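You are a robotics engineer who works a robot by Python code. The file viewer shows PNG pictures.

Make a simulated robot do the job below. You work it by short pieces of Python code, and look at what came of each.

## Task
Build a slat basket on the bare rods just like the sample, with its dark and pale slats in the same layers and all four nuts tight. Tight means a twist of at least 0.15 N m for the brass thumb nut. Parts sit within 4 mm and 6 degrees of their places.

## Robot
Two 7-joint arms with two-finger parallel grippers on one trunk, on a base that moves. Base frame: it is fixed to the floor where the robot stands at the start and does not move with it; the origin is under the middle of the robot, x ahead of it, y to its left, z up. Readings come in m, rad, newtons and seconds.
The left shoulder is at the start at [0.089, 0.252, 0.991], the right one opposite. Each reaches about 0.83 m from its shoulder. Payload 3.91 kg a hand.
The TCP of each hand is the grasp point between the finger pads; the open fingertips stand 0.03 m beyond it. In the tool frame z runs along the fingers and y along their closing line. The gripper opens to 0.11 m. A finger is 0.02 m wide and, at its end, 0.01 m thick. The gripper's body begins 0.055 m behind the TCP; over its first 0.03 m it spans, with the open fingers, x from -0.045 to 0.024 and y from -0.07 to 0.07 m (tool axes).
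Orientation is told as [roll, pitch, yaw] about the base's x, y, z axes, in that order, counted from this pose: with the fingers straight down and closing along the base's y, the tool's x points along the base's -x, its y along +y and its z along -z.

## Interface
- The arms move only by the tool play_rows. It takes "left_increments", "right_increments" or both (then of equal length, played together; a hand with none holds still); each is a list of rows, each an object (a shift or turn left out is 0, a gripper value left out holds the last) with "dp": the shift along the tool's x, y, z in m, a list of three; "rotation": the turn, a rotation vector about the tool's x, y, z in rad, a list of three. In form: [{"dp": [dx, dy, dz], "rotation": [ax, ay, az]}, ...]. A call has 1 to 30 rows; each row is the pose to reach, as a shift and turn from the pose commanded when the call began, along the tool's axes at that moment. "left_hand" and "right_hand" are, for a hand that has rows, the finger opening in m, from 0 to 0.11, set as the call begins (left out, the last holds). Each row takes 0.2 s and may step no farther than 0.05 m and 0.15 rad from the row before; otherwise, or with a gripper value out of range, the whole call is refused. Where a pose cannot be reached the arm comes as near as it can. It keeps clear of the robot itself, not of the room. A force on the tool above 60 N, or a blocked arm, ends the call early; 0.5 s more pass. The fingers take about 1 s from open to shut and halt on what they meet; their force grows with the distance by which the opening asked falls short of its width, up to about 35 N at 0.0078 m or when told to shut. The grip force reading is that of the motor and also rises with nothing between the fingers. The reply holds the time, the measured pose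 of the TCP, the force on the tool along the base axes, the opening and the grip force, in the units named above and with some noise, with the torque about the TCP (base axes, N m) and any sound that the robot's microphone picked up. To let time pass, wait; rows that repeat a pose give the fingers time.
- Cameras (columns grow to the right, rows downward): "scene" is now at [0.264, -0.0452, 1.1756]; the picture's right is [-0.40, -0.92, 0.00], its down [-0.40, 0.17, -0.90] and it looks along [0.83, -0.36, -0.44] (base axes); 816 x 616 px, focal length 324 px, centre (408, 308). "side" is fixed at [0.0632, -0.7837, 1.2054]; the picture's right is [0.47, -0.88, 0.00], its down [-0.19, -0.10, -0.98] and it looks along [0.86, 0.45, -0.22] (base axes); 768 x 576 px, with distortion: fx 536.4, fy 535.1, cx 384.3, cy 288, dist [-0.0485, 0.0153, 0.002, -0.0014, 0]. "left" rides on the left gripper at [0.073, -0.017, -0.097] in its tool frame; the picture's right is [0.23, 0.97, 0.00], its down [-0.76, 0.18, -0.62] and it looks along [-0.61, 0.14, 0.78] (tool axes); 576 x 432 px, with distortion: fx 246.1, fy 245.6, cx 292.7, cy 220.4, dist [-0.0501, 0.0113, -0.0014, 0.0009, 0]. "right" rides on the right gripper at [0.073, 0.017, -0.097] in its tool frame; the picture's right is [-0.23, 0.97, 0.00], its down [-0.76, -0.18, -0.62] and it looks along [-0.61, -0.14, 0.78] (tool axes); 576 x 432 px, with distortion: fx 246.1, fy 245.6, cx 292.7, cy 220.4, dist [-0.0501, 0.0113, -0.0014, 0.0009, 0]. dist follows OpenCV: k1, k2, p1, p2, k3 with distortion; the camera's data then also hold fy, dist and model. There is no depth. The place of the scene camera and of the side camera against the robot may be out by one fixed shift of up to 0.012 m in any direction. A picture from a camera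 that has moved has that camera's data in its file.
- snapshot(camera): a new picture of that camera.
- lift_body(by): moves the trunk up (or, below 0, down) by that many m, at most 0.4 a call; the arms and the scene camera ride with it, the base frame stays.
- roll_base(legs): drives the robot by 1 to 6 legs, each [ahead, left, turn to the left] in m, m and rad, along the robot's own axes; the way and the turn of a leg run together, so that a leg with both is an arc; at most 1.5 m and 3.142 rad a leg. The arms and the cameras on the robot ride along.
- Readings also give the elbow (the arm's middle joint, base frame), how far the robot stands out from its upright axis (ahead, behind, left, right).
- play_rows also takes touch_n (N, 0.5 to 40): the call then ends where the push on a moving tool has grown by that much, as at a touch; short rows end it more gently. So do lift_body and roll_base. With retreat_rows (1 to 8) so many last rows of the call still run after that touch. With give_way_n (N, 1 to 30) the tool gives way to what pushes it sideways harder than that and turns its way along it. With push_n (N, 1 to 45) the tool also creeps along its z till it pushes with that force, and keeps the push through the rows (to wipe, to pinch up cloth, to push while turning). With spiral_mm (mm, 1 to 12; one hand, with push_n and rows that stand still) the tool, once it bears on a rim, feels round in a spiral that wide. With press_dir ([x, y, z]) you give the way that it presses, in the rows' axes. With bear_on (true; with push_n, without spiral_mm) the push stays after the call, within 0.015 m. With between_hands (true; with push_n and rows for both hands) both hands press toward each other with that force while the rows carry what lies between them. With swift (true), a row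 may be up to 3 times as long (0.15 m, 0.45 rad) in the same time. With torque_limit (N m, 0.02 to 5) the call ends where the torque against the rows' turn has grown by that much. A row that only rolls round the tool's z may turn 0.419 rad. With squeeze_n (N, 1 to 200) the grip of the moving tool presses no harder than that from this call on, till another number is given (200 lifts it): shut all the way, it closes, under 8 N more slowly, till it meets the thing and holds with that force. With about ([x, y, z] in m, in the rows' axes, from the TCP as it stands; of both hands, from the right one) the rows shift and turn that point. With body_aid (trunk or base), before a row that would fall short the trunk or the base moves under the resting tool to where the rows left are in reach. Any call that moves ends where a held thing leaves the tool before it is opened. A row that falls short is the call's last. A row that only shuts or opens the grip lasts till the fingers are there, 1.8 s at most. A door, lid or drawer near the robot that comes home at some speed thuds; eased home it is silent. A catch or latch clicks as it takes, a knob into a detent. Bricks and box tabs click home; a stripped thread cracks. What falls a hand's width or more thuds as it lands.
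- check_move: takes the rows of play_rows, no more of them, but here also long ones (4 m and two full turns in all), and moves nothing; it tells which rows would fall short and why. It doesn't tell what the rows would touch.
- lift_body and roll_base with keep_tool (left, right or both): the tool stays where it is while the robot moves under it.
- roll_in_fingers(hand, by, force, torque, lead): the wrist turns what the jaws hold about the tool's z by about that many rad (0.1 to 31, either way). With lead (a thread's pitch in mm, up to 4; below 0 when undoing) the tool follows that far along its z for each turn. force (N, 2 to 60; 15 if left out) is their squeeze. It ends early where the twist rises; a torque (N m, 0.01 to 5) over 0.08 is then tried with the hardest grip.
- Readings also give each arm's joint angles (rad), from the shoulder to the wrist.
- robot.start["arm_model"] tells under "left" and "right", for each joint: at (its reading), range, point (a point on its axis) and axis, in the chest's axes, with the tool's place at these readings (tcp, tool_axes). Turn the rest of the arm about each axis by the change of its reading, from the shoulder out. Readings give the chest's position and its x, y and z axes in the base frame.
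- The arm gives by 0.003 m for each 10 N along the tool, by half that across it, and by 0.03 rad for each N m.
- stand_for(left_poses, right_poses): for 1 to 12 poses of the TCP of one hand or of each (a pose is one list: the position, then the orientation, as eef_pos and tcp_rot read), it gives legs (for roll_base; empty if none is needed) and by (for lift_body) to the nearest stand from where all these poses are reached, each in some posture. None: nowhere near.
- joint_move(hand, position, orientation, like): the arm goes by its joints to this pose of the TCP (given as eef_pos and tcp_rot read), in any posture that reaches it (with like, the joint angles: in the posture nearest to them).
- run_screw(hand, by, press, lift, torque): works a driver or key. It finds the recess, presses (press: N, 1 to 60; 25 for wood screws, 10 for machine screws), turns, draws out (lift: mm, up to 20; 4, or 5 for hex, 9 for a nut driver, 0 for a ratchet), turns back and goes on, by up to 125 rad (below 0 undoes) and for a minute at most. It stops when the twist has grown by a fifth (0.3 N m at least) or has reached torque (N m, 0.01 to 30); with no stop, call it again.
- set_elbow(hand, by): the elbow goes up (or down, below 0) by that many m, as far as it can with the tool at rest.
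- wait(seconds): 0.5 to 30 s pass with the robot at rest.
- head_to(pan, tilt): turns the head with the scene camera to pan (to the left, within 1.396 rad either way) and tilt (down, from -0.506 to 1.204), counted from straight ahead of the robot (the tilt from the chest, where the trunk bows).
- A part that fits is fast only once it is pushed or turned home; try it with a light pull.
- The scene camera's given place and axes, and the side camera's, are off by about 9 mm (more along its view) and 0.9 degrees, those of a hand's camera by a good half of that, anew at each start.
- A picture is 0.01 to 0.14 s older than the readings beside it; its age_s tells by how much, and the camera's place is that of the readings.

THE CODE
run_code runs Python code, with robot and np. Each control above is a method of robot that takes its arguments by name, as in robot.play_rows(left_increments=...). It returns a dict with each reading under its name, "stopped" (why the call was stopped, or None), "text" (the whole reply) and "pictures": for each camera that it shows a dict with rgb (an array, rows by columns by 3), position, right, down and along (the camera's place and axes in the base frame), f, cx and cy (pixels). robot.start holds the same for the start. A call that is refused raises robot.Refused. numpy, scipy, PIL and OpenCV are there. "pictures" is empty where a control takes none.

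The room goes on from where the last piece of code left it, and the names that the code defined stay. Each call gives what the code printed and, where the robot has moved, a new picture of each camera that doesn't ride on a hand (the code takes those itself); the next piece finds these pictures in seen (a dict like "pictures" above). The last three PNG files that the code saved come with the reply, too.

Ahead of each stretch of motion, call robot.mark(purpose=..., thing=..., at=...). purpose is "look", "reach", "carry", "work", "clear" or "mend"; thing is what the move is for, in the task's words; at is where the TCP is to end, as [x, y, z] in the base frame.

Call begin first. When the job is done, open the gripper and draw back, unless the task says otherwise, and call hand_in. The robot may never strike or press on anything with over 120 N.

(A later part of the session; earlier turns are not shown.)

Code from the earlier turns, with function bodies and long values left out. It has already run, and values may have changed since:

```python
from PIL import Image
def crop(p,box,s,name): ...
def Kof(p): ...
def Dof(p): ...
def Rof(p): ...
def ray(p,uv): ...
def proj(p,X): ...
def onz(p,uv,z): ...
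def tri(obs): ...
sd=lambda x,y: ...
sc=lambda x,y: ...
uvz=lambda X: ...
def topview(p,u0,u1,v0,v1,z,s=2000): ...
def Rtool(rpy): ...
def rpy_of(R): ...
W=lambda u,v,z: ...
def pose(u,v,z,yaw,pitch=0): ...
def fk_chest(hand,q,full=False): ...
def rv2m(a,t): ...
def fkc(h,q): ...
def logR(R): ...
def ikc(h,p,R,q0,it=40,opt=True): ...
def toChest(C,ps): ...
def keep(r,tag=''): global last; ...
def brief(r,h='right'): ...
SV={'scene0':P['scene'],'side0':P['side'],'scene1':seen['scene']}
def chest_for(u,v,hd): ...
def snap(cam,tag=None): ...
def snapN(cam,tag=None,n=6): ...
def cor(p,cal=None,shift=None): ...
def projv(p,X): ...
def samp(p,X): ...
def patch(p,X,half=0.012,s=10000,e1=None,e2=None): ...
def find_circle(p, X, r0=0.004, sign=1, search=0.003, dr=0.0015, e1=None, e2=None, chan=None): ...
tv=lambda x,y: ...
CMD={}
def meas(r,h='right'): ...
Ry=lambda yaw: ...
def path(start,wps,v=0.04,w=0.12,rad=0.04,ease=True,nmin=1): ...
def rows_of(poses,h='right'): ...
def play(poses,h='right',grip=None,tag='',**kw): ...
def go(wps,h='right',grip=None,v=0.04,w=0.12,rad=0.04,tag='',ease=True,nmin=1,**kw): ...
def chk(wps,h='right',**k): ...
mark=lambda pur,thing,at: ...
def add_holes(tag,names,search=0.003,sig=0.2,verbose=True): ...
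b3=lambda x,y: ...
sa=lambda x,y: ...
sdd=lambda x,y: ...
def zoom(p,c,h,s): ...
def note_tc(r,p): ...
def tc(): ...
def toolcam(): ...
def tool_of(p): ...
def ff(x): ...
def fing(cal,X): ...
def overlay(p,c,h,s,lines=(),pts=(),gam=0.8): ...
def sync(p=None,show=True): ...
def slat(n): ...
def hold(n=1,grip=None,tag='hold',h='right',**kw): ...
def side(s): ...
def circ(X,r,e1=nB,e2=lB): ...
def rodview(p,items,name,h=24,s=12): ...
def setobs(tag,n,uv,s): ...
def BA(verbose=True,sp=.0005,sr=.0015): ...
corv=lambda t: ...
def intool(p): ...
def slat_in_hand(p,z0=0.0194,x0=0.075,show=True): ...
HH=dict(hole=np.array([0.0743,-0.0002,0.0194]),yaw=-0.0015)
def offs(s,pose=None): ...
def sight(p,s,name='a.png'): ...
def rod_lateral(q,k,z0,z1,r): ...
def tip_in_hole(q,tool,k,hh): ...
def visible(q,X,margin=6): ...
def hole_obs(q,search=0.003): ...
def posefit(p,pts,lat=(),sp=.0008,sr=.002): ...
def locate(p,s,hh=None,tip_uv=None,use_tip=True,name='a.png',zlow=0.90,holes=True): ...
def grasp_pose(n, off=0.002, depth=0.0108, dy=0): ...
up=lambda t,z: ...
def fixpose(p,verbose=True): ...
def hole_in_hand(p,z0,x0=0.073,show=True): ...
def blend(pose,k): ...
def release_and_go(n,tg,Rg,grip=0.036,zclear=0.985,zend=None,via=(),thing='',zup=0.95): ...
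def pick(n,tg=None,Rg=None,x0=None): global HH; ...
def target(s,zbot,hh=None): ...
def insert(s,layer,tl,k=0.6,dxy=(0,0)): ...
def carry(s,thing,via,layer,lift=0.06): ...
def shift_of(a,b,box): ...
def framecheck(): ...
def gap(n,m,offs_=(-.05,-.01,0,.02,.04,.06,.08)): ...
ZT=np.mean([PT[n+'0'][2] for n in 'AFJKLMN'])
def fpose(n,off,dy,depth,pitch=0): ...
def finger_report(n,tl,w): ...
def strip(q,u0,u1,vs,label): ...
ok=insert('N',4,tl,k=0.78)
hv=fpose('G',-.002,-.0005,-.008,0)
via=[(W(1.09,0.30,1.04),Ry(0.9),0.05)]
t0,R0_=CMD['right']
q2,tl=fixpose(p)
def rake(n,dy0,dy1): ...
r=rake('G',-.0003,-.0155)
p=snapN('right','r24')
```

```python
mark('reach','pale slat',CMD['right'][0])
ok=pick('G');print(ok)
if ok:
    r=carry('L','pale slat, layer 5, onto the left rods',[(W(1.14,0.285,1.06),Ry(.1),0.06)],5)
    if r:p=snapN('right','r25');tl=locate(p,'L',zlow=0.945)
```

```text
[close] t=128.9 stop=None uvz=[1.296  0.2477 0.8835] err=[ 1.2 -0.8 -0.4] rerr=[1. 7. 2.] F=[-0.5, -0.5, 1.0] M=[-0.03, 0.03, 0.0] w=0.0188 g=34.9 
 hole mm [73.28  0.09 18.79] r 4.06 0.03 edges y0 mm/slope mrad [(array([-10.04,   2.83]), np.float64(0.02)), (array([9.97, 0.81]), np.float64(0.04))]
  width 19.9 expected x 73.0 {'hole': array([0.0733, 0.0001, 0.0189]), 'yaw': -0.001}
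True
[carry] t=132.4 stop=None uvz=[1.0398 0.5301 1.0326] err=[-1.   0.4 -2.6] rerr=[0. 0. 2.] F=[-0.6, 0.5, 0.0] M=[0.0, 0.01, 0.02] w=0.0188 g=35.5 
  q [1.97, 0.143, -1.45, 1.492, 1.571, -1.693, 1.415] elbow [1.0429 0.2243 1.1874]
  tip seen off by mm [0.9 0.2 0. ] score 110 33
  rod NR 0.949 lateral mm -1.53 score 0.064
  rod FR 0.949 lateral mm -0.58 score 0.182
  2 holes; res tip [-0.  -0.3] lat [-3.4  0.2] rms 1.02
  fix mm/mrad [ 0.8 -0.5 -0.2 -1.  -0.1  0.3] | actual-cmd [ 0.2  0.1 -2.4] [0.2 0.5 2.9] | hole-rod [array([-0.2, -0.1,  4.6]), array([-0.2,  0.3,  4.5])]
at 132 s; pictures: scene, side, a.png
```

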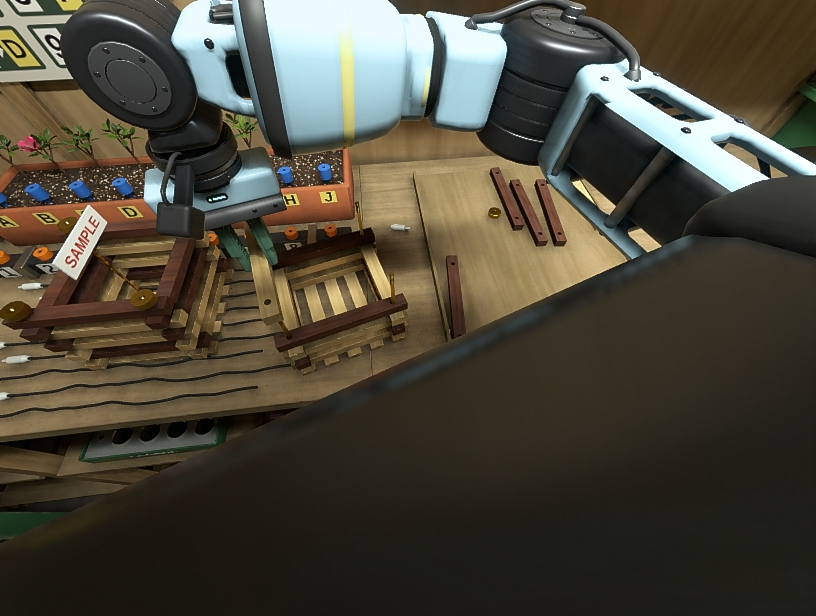

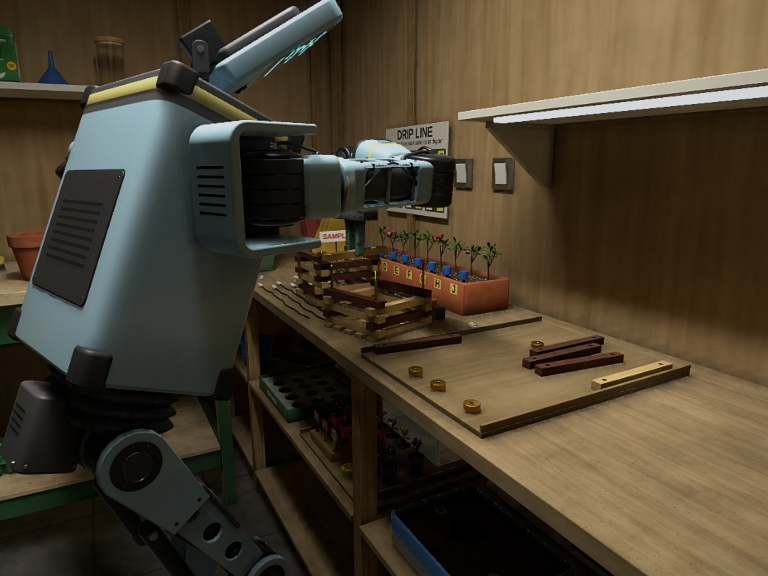

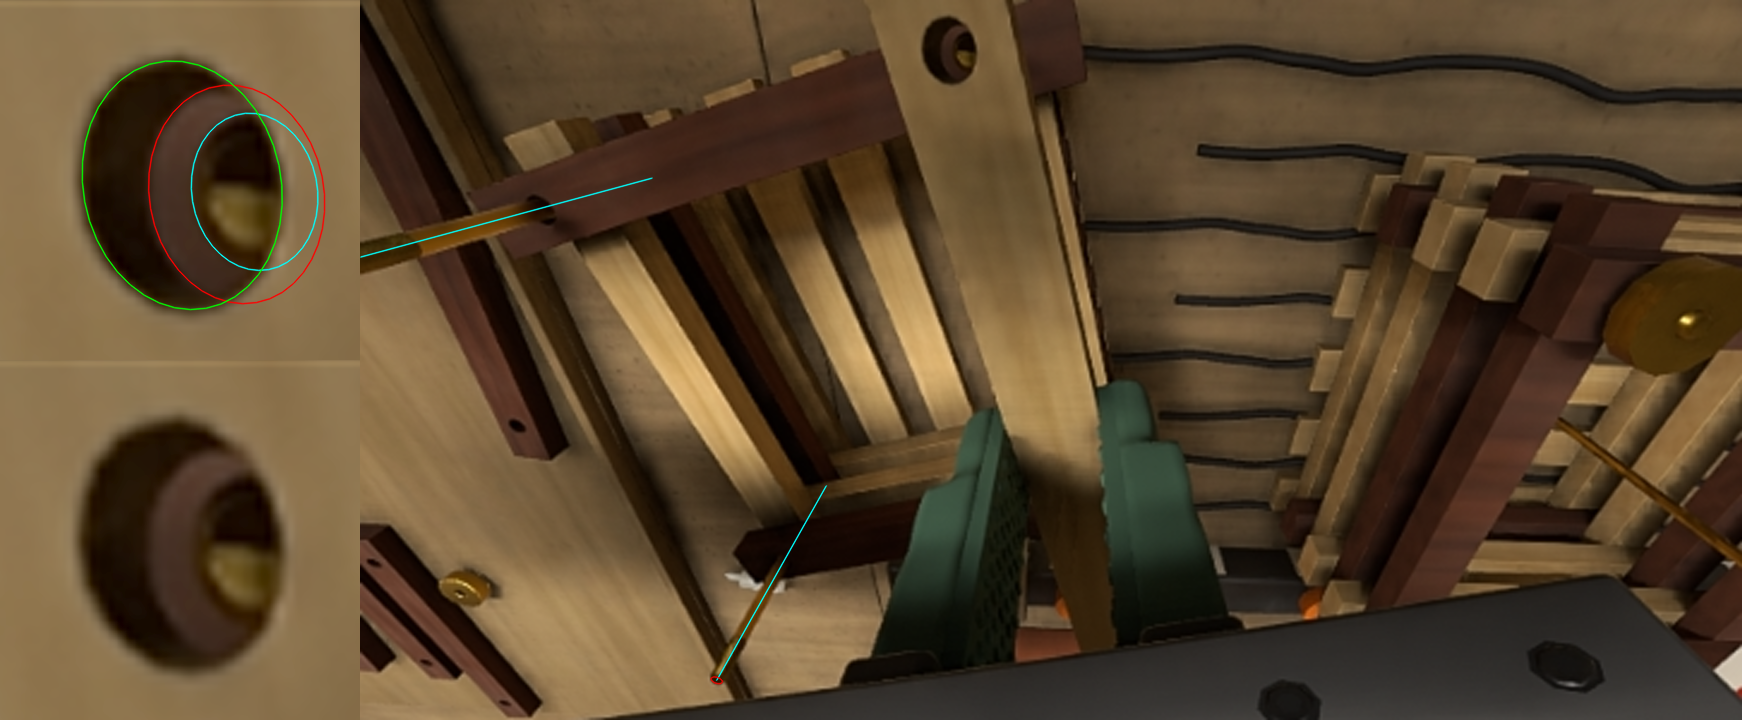

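```python
ok=insert('L',5,tl,k=0.6);print(ok)
if ok:
    p=snap('right');crop(p,(0,0,576,300),1.5,'b.png')
    hv=fpose('N',-.002,0,-.008,0)
    via=[(up(side('R')[0],1.025),Ry(0.2),0.05)]
    t0,R0_=CMD['right']
    c=robot.check_move(right_increments=rows_of(path(CMD['right'],[(up(t0,1.015),R0_,0.03)]+via+[(up(hv[0],0.95),hv[1],0.045),hv,fpose('N',-.002,0,.011,0)])))['text'];print(c)
    if 'every row' in c:
        r=release_and_go('N',*hv,grip=0.026,zclear=1.015,via=via,zup=0.95,thing='pale slat');print(r['right_joint angles'])
        p=snapN('right','r26',n=10);q2,tl=fixpose(p)
        finger_report('N',tl,r['right_gripper_width'])
        crop(p,(0,0,576,300),2,'a.png')
```

```text
[enter L] t=134.1 stop=None uvz=[1.0415 0.5281 1.0102] err=[ 0.7 -1.6 -1. ] rerr=[0. 0. 2.] F=[-0.1, 0.0, -0.2] M=[0.0, -0.01, -0.03] w=0.0188 g=34.7 
[slide] t=135.3 stop=None uvz=[1.0393 0.5288 0.9654] err=[-1.5 -0.9  0.1] rerr=[-1. -1.  3.] F=[-0.1, 0.4, -0.2] M=[0.01, -0.02, -0.02] w=0.0188 g=34.3 
  slat bottom - seat mm 0.1
True
every row is in reach
[open] t=135.9 stop=None uvz=[1.0401 0.5284 0.9667] err=[-0.8 -1.2  1.4] rerr=[ 1. -0.  4.] F=[-0.4, -0.2, 0.2] M=[-0.01, 0.01, -0.01] w=0.0256 g=0.1 
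[to N] t=140.3 stop=None uvz=[ 1.2714 -0.0766  0.9043] err=[-2.  -2.1  1.4] rerr=[0. 0. 5.] F=[0.1, 0.5, 0.0] M=[0.0, 0.01, 0.02] w=0.0256 g=0.1 
[1.74, 1.136, -1.475, 0.951, 1.557, -1.426, 0.14]
  holes ['K1', 'L1', 'N0', 'N1'] rms 1.27 fix [-0.4  0.8 -0.   0.2  0.5 -1.7] | actual-cmd [-1.6 -2.8  2.2] [0.1 0.9 4.4]
  fingertips: along -3.6, lateral -2.9, over top 10.2 mm; inner gaps left -0.1 right 5.7; yaw err 4.4 mrad
at 140 s; pictures: scene, side, b.png, a.png
```

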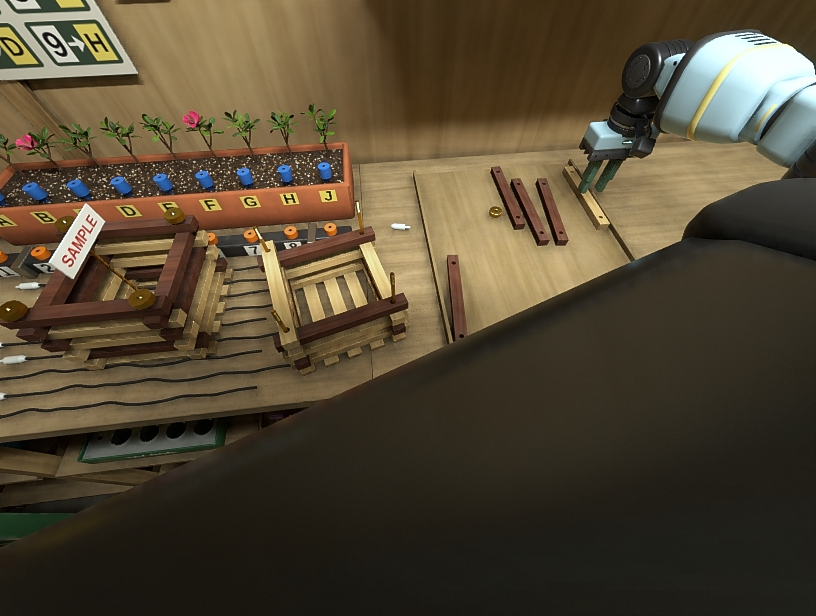

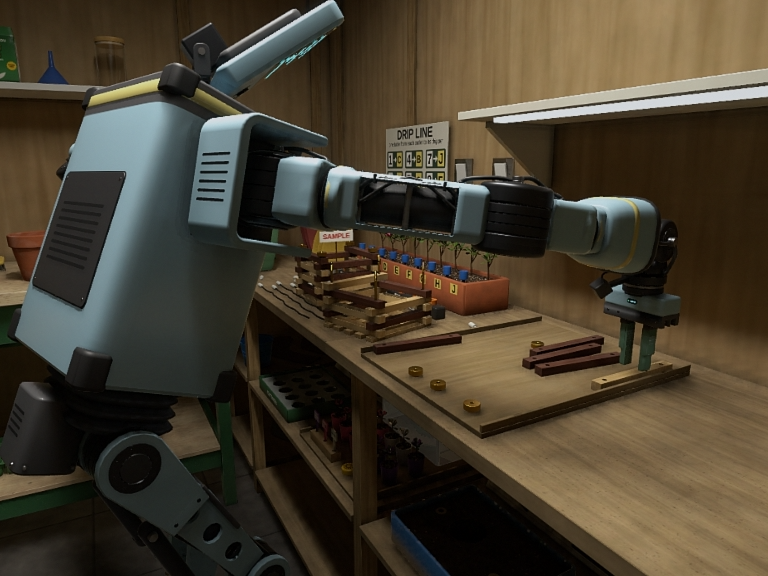

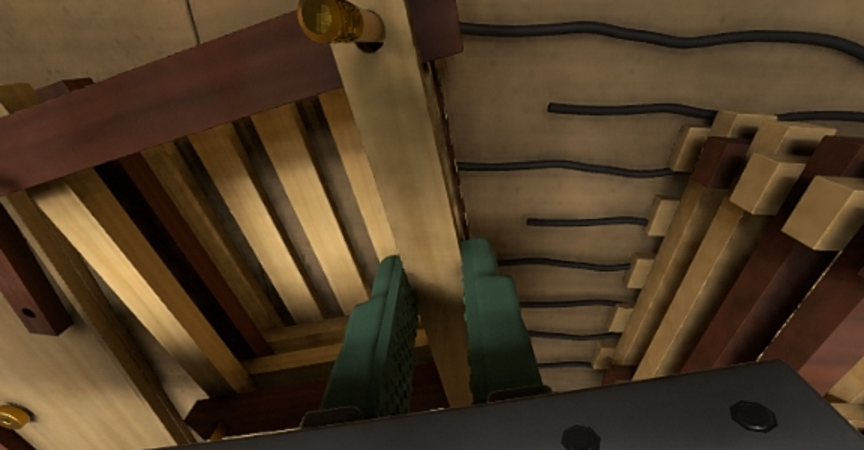

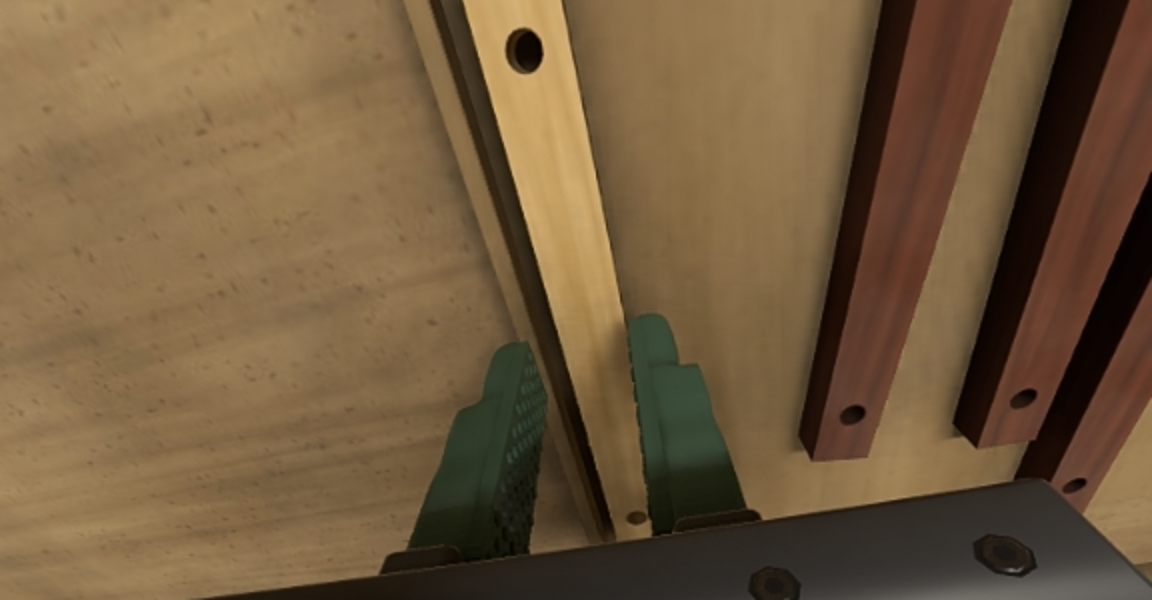

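```python
print(last['robot x, y, heading'],last['chest position'],last['trunk travel left (down, up)'])
blend(tl,0.75)
def rake(n,dy0,dy1):
    a0=fpose(n,-.002,dy0,-.004);a=fpose(n,-.002,dy0,.0029);b=fpose(n,-.002,dy1,.0029);c=fpose(n,-.002,dy1,.0110)
    poses=path(CMD['right'],[a0],v=.005,ease=False)+path(a0,[a],v=.005,ease=False)+path(a,[b],v=.005,ease=False)+[b]+path(b,[c],v=.0045,ease=False)
    mark('work','pale slat, drawn off the tray rim',c[0])
    return play(poses,touch_n=4,tag='rake')
r=rake('N',0,.011)
p=snapN('right','r27');crop(p,(0,0,576,300),2,'a.png')
```

```text
[0.6895, -0.0225, -0.255] [0.7227, -0.0334, 1.1824] [-0.438, 0.077]
[rake] t=142.8 stop=None uvz=[ 1.2748 -0.0615  0.8851] err=[1.3 2.  1.2] rerr=[-1. -1. -2.] F=[0.2, 0.2, -0.2] M=[0.02, 0.0, 0.01] w=0.0256 g=0.1
at 143 s; pictures: scene, side, a.png
```

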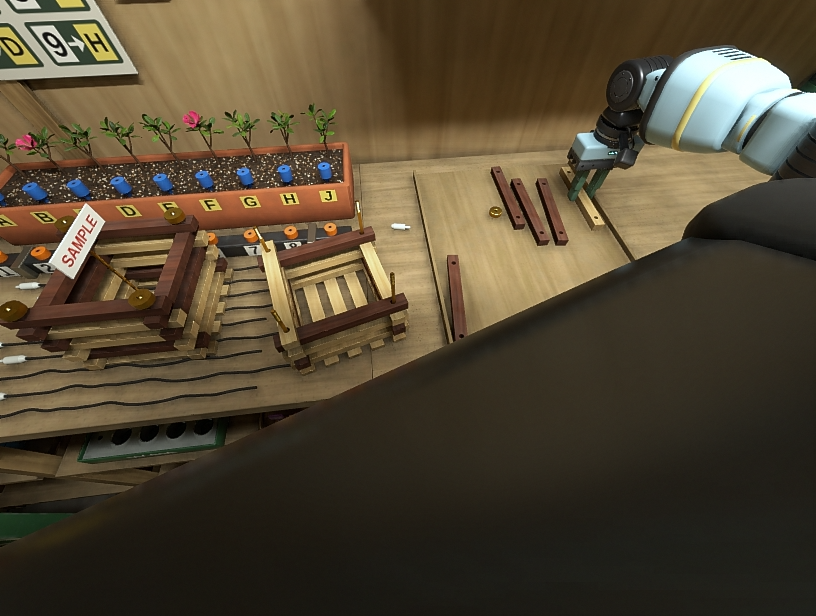

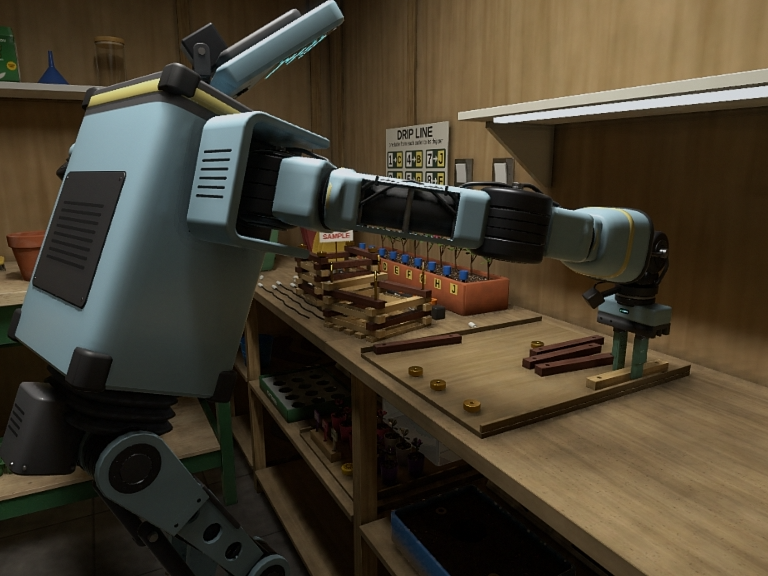

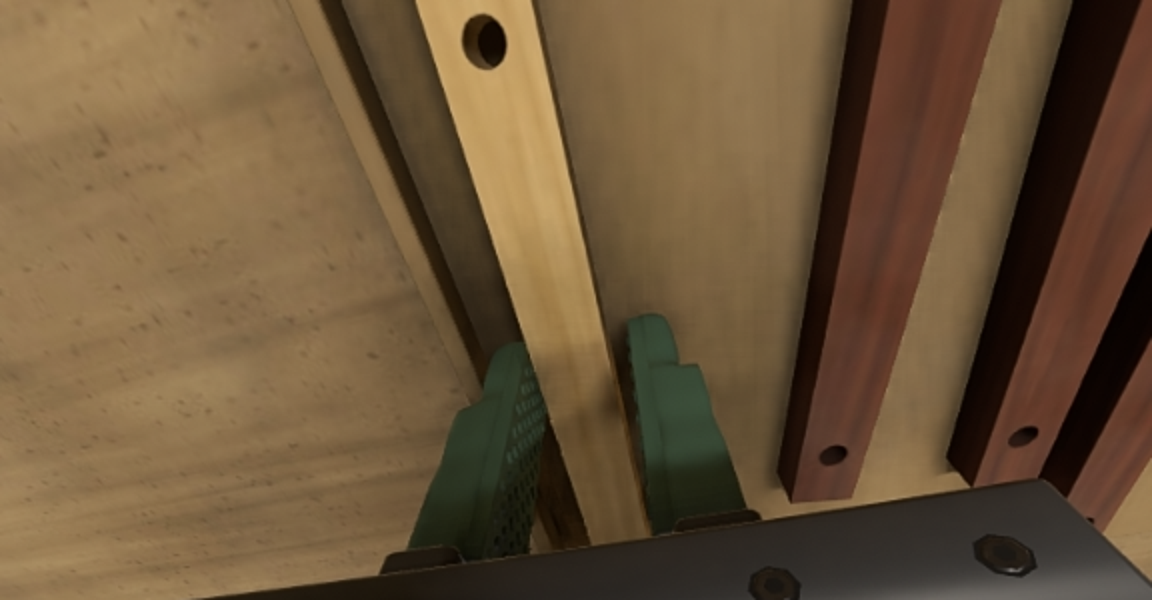

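```python
blend((meas(last)[0],CMD['right'][1]),0.6)
mark('reach','pale slat',CMD['right'][0])
ok=pick('N');print(ok)
if ok:
    r=carry('R','pale slat, layer 5, onto the right rods',[(W(1.13,0.22,1.06),Ry(0.2),0.08)],5)
    if r:p=snapN('right','r28');tl=locate(p,'R',zlow=0.949)
```

```text
[close] t=143.4 stop=None uvz=[ 1.2748 -0.0615  0.8851] err=[0.5 0.8 0.5] rerr=[-1. -1. -2.] F=[-0.1, -0.6, 0.3] M=[-0.01, 0.02, -0.02] w=0.0192 g=35.2 
 hole mm [73.68  0.32 19.94] r 4.06 0.02 edges y0 mm/slope mrad [(array([-10.2 ,   7.57]), np.float64(0.02)), (array([9.96, 4.29]), np.float64(0.03))]
  width 20.0 expected x 73.8 {'hole': array([0.0737, 0.0003, 0.0197]), 'yaw': -0.001}
True
[carry] t=147.2 stop=None uvz=[1.0804 0.3869 1.0351] err=[ 1.4  2.6 -0.9] rerr=[-3. -1. -8.] F=[-0.2, -0.3, -0.5] M=[0.0, -0.03, -0.03] w=0.0192 g=35.4 
  q [1.97, 0.572, -1.447, 1.815, 1.607, -1.693, 1.323] elbow [1.0495 0.0819 1.1851]
  tip seen off by mm [ 1.3 -0.1 -0. ] score 117 24
  rod FL 0.949 lateral mm 0.55 score 0.116
  5 holes; res tip [-0.7  0.1] lat [0.3] rms 0.78
  fix mm/mrad [ 1.3 -0.1 -0.2  0.4 -0.8  1. ] | actual-cmd [ 1.5  1.4 -2. ] [ 1.3 -3.1 -8.1] | hole-rod [array([-1.9,  1.6,  4.7]), array([-1.9,  0.3,  5.2])]
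at 147 s; pictures: scene, side, a.png
```

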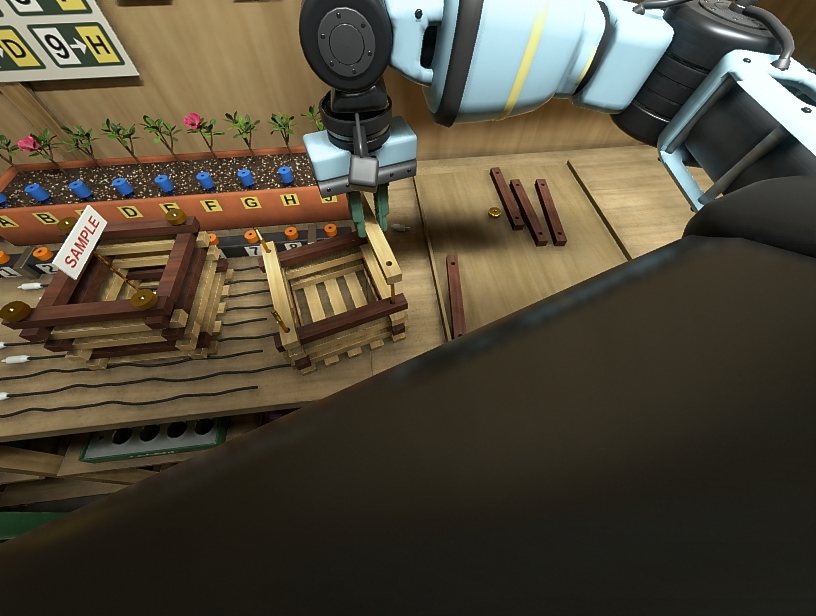

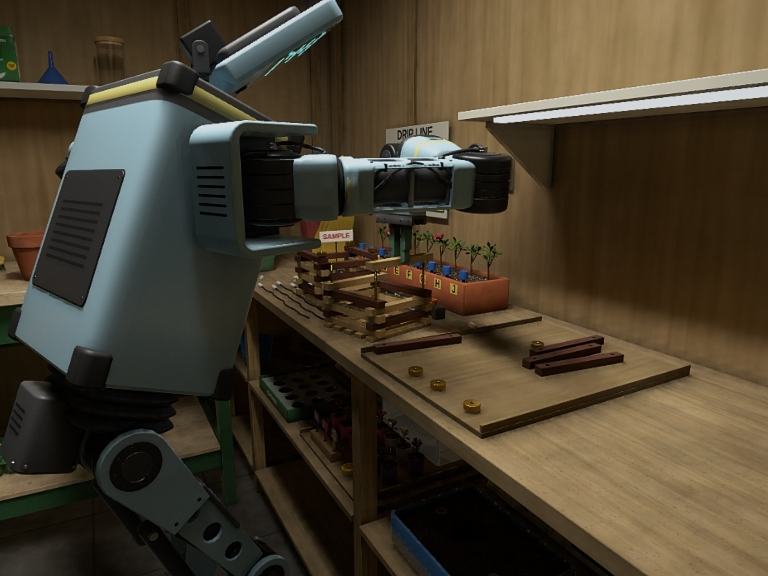

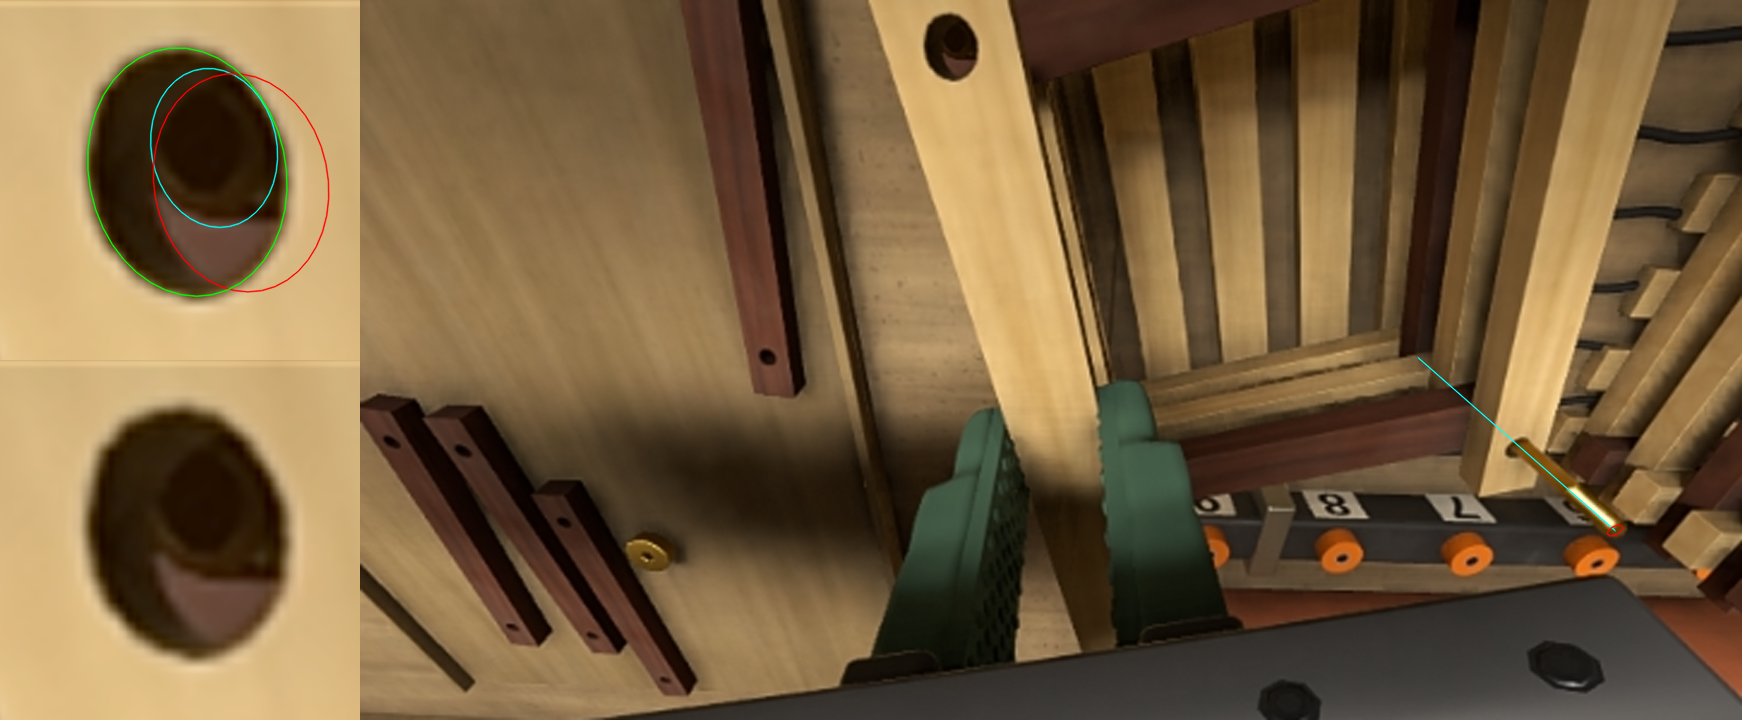

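```python
X,rad,out=slat_in_hand(SV['r28'],HH['hole'][2],HH['hole'][0])
for t in('r25','r22','r17','r14'):slat_in_hand(SV[t],0.0188,0.073)
```

```text
hole mm [73.64  0.29 19.71] r 4.07 0.02 edges y0 mm/slope mrad [(array([-9.88,  3.56]), np.float64(0.03)), (array([9.99, 3.09]), np.float64(0.03))]
 hole mm [73.26  0.05 18.8 ] r 4.08 0.02 edges y0 mm/slope mrad [(array([-9.99,  0.94]), np.float64(0.06)), (array([ 9.93, -0.11]), np.float64(0.04))]
 hole mm [74.24 -5.77 18.8 ] r 4.29 0.42 edges y0 mm/slope mrad [(array([-17.02,  14.75]), np.float64(0.96)), (array([  6.78, -29.45]), np.float64(0.37))]
 hole mm [72.16 -0.11 18.8 ] r 4.06 0.03 edges y0 mm/slope mrad [(array([-9.86, -2.48]), np.float64(0.03)), (array([ 9.94, -1.4 ]), np.float64(0.03))]
 hole mm [73.19 -0.32 18.8 ] r 4.13 0.06 edges y0 mm/slope mrad [(array([-10.42,   0.01]), np.float64(0.06)), (array([9.78, 1.34]), np.float64(0.04))]
at 147 s; pictures: none, as the robot has not moved
```

```python
HH['yaw']=0.003;print(offs('R',tl))
ok=insert('R',5,tl,k=0.7);print(ok)
if ok:
    p=snap('right');crop(p,(0,0,576,300),1.5,'b.png')
    tg,Rg=grasp_pose('L',off=-0.002,dy=-0.001,depth=.011)
    r=release_and_go('L',tg,Rg,grip=0.034,zclear=1.015,via=[(W(1.12,0.29,1.015),Ry(.15),0.05)],thing='dark slat')
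    p=snapN('right','r29');q2,tl=fixpose(p);finger_report('L',tl,r['right_gripper_width']);crop(p,(0,0,576,300),1.5,'a.png')
```

```text
[array([-1.9,  1.6,  4.7]), array([-1.9, -0.3,  5.2])]
[enter R] t=148.8 stop=None uvz=[1.0787 0.3846 1.012 ] err=[-0.3 -0.  -0. ] rerr=[-2. -2. -3.] F=[-0.6, -0.5, -0.9] M=[0.03, 0.03, -0.02] w=0.0192 g=34.9 
[slide] t=149.8 stop=None uvz=[1.0792 0.3844 0.9662] err=[ 0.2 -0.3  0.1] rerr=[-4.  0.  6.] F=[-0.4, -0.7, 0.9] M=[0.02, 0.01, -0.01] w=0.0192 g=35.3 
  slat bottom - seat mm 0.1
True
[open] t=150.3 stop=None uvz=[1.08   0.3835 0.9642] err=[ 1.1 -1.2 -1.9] rerr=[-4.  0.  6.] F=[-1.0, 0.6, 0.5] M=[0.03, 0.01, 0.02] w=0.0336 g=0.1 
[to L] t=153.7 stop=None uvz=[1.2411 0.0137 0.8848] err=[-0.   1.2  0.9] rerr=[1. 2. 6.] F=[-0.1, 0.1, -0.3] M=[-0.01, -0.04, -0.04] w=0.0336 g=0.1 
  holes ['J0', 'L0'] rms 0.22 fix [-1.2 -0.7 -0.3 -0.2  0.1 -1.4] | actual-cmd [-0.4  1.4  0.8] [1.3 0.4 4.8]
  fingertips: along -2.6, lateral 0.3, over top -10.2 mm; inner gaps left 7.1 right 6.5; yaw err 4.8 mrad
at 154 s; pictures: scene, side, b.png, a.png
```

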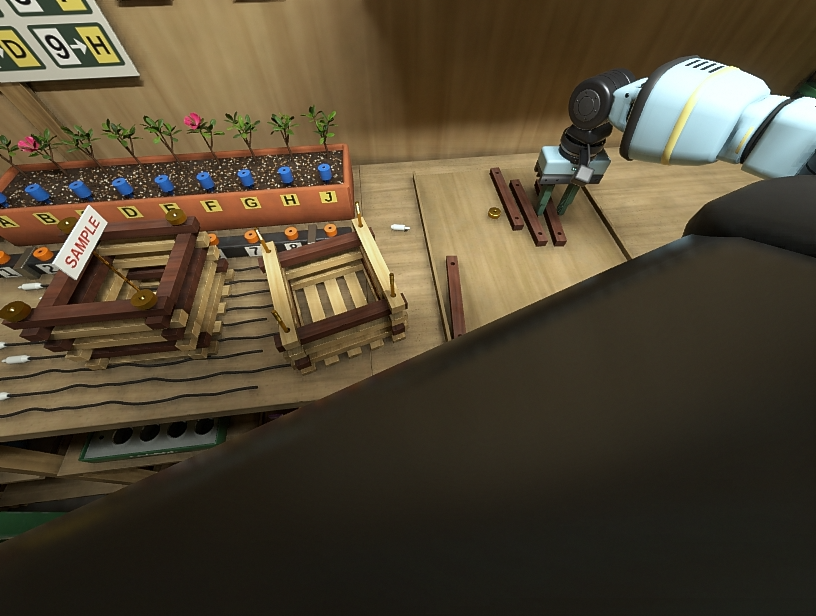

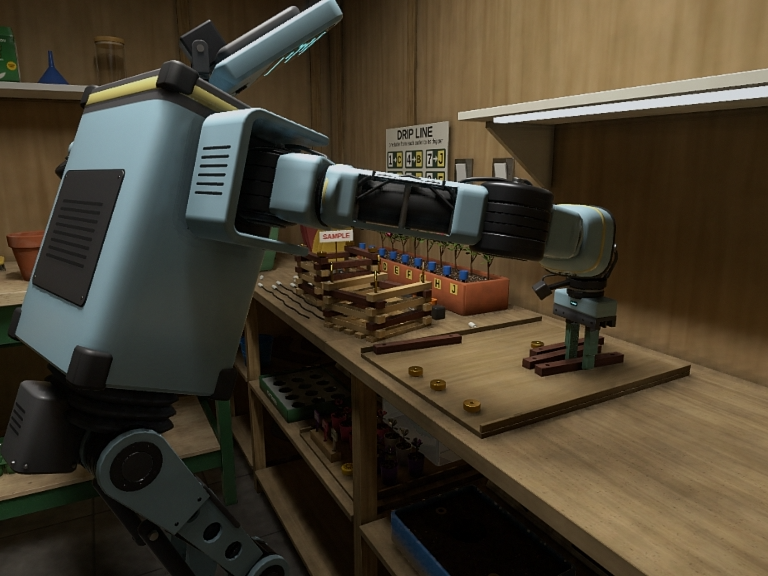

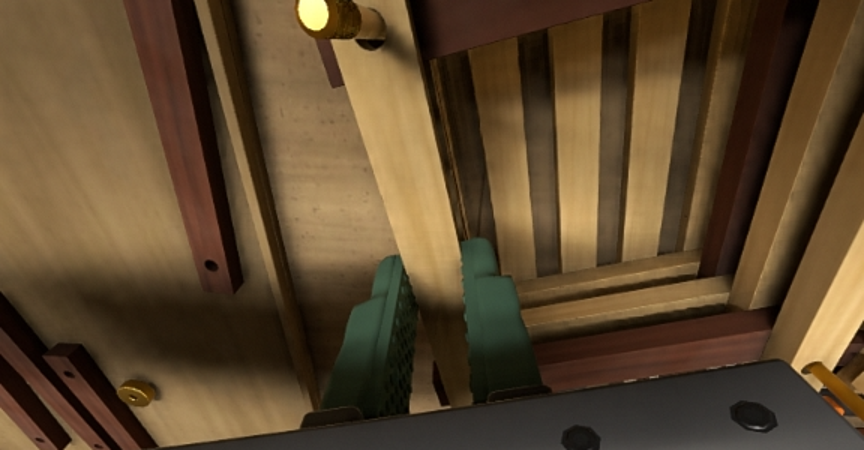

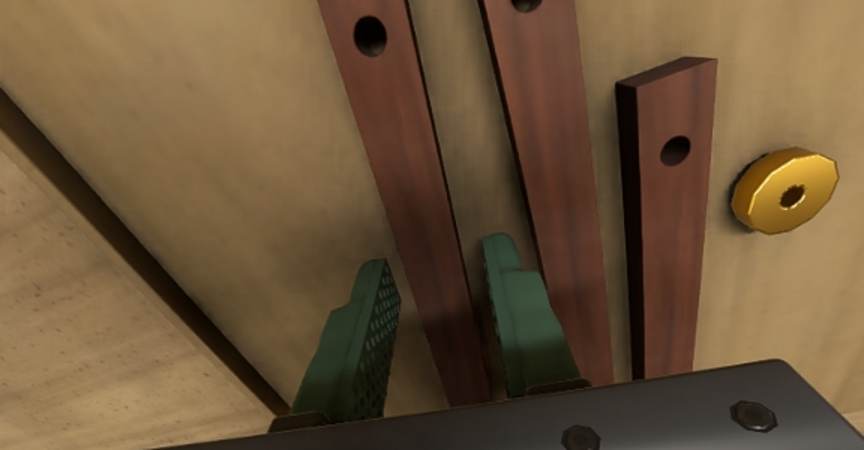

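```python
blend(tl,0.4)
ok=pick('L');print(ok)
if ok:
    r=carry('F','dark slat, layer 6, onto the far rods',[(W(1.15,0.20,1.06),Ry(0.85),0.08)],6)
    if r:
        p=snapN('right','r30');slat_in_hand(p,HH['hole'][2],HH['hole'][0]);tl=locate(p,'F',zlow=0.949)
```

```text
[close] t=154.3 stop=None uvz=[1.2411 0.0137 0.8848] err=[0.2 0.7 0.6] rerr=[1. 2. 4.] F=[-0.9, 0.5, -0.1] M=[0.0, 0.03, 0.02] w=0.0187 g=34.6 
 hole mm [72.25  0.39 19.6 ] r 4.05 0.03 edges y0 mm/slope mrad [(array([-9.85,  5.28]), np.float64(0.03)), (array([9.96, 4.45]), np.float64(0.02))]
  width 19.77 expected x 72.7 {'hole': array([0.0723, 0.0004, 0.0203]), 'yaw': -0.001}
True
[carry] t=158.9 stop=None uvz=[1.1358 0.4749 1.0358] err=[ 0.7  0.9 -0.8] rerr=[-4.  4.  5.] F=[1.0, -0.3, -0.5] M=[0.01, 0.0, -0.03] w=0.0187 g=35.4 
  q [1.979, 0.269, -1.456, 1.328, 1.56, -1.7, -0.445] elbow [1.0521 0.1844 1.1892]
 hole mm [72.23  0.32 20.27] r 4.13 0.05 edges y0 mm/slope mrad [(array([-9.67, -2.11]), np.float64(0.05)), (array([11.42,  0.65]), np.float64(0.34))]
  tip seen off by mm [-1.3  1.1 -0. ] score 273 26
  rod NL 0.949 lateral mm 0.22 score 0.15
  0 holes; res tip [-0.1 -0.4] lat [0.3] rms 0.75
  fix mm/mrad [ 0.7 -1.6  0.1 -0.1 -0.4 -1.2] | actual-cmd [ 1.3  1.5 -0.4] [-6.3  3.3  0.2] | hole-rod [array([-0.9, -1.4,  7. ]), array([-0.8, -1.4,  6.2])]
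at 159 s; pictures: scene, side, a.png
```

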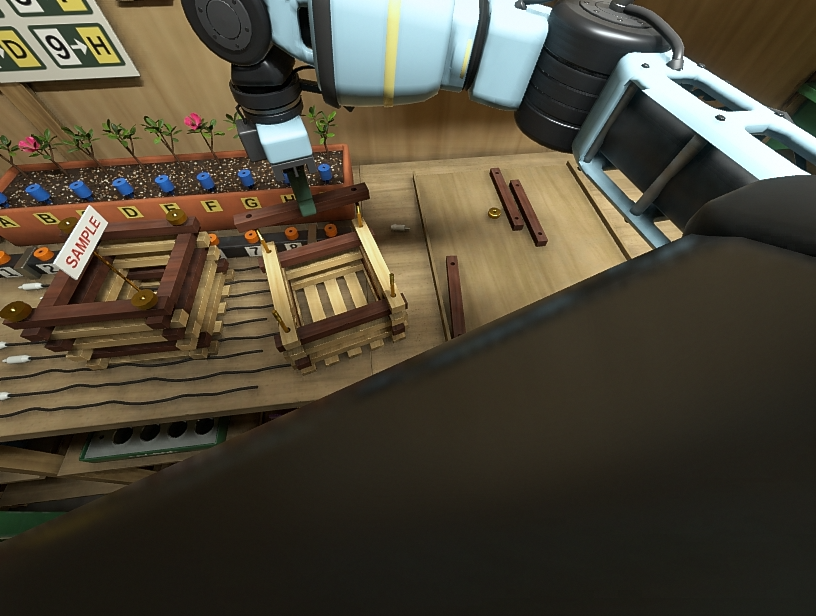

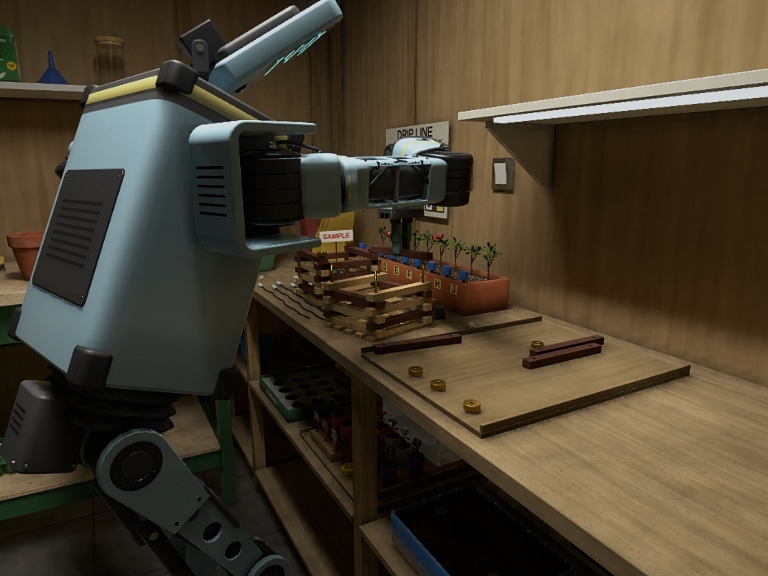

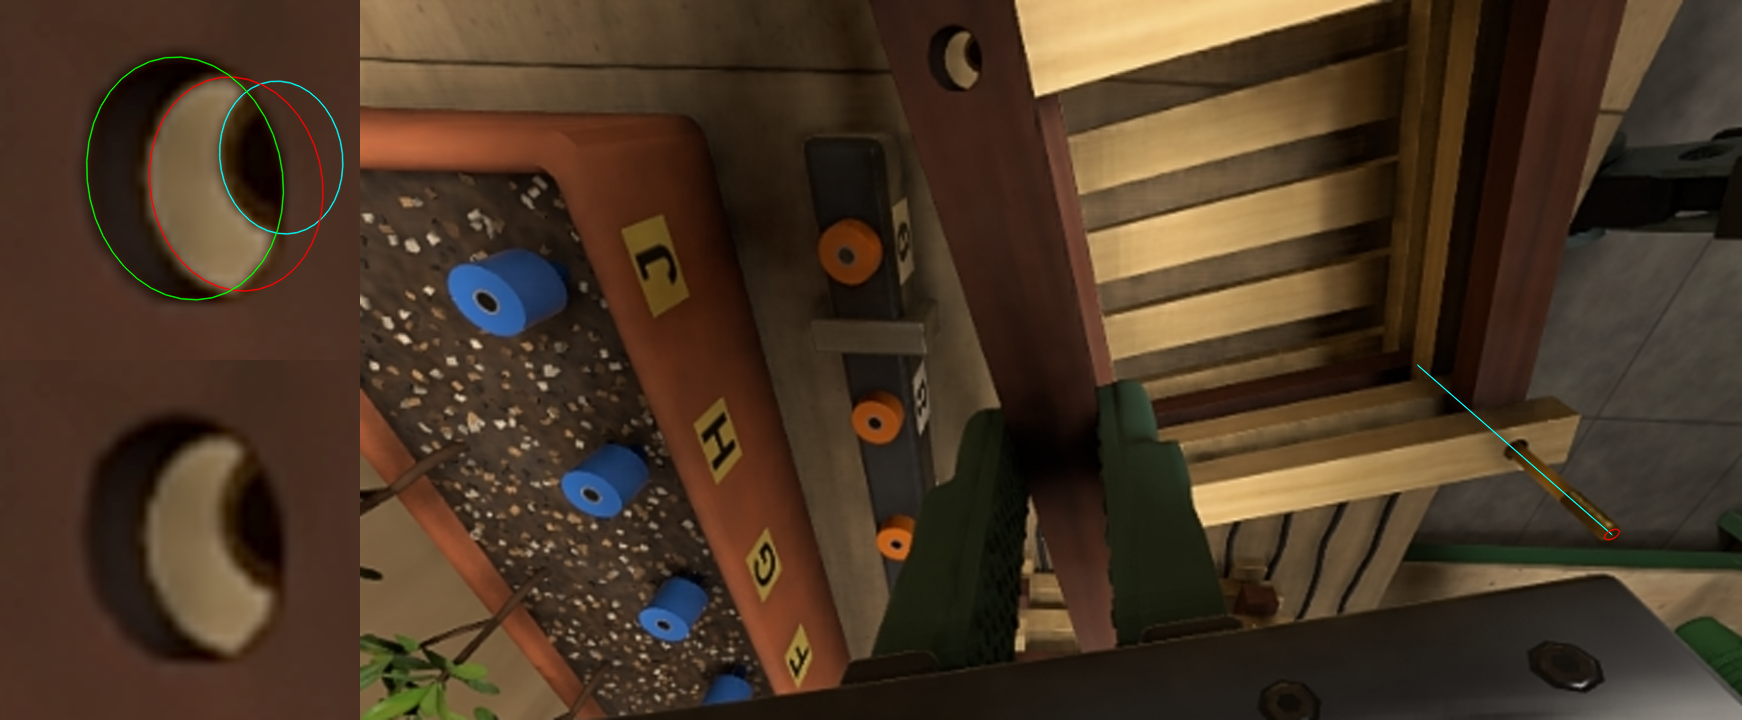

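```python
HH['yaw']=0.004;print(offs('F',tl))
ok=insert('F',6,tl,k=0.7);print(ok)
if ok:
    p=snap('right');crop(p,(0,0,576,300),1.5,'b.png')
    a=fpose('K',-.074,0,.008,0)
    r=release_and_go('K',*a,grip=0.031,zclear=1.04,via=[(W(1.15,0.30,1.04),Ry(1.1),0.05)],thing='dark slat')
    p=snapN('right','r31');q2,tl=fixpose(p);finger_report('K',tl,r['right_gripper_width']);crop(p,(0,0,576,300),1.5,'a.png')
```

```text
[array([-0.9, -1.4,  7. ]), array([-0.8, -2.2,  6.2])]
[enter F] t=160.5 stop=None uvz=[1.1364 0.4725 1.0109] err=[ 1.7 -1.4 -1.7] rerr=[ 3.  1. -2.] F=[-0.6, -0.4, -1.0] M=[0.02, -0.04, 0.0] w=0.0187 g=35.0 
[slide] t=161.3 stop=None uvz=[1.1348 0.4732 0.9834] err=[ 0.1 -0.7  0.7] rerr=[ 2. -1. -2.] F=[-1.5, 0.8, 0.2] M=[-0.05, -0.02, 0.04] w=0.0187 g=35.0 
  slat bottom - seat mm 0.7
True
[open] t=161.8 stop=None uvz=[1.1349 0.4733 0.9833] err=[ 0.2 -0.5  0.6] rerr=[ 2. -1. -2.] F=[-0.1, 0.7, 0.4] M=[0.01, 0.05, -0.01] w=0.0310 g=0.0 
[to K] t=166.3 stop=None uvz=[1.1764 0.0587 0.8873] err=[ 1.5 -1.9  0.4] rerr=[4. 4. 4.] F=[-0.3, -0.4, 0.0] M=[0.02, 0.02, 0.01] w=0.0310 g=0.1 
  holes ['K0'] rms 0.08 fix [-0.3  0.6 -0.4  0.1  0.   0. ] | actual-cmd [ 0.7 -1.6  0. ] [0.9 3.4 3.9]
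  fingertips: along -73.4, lateral -1.6, over top -8.0 mm; inner gaps left 3.9 right 7.1; yaw err 3.9 mrad
at 166 s; pictures: scene, side, b.png, a.png
```

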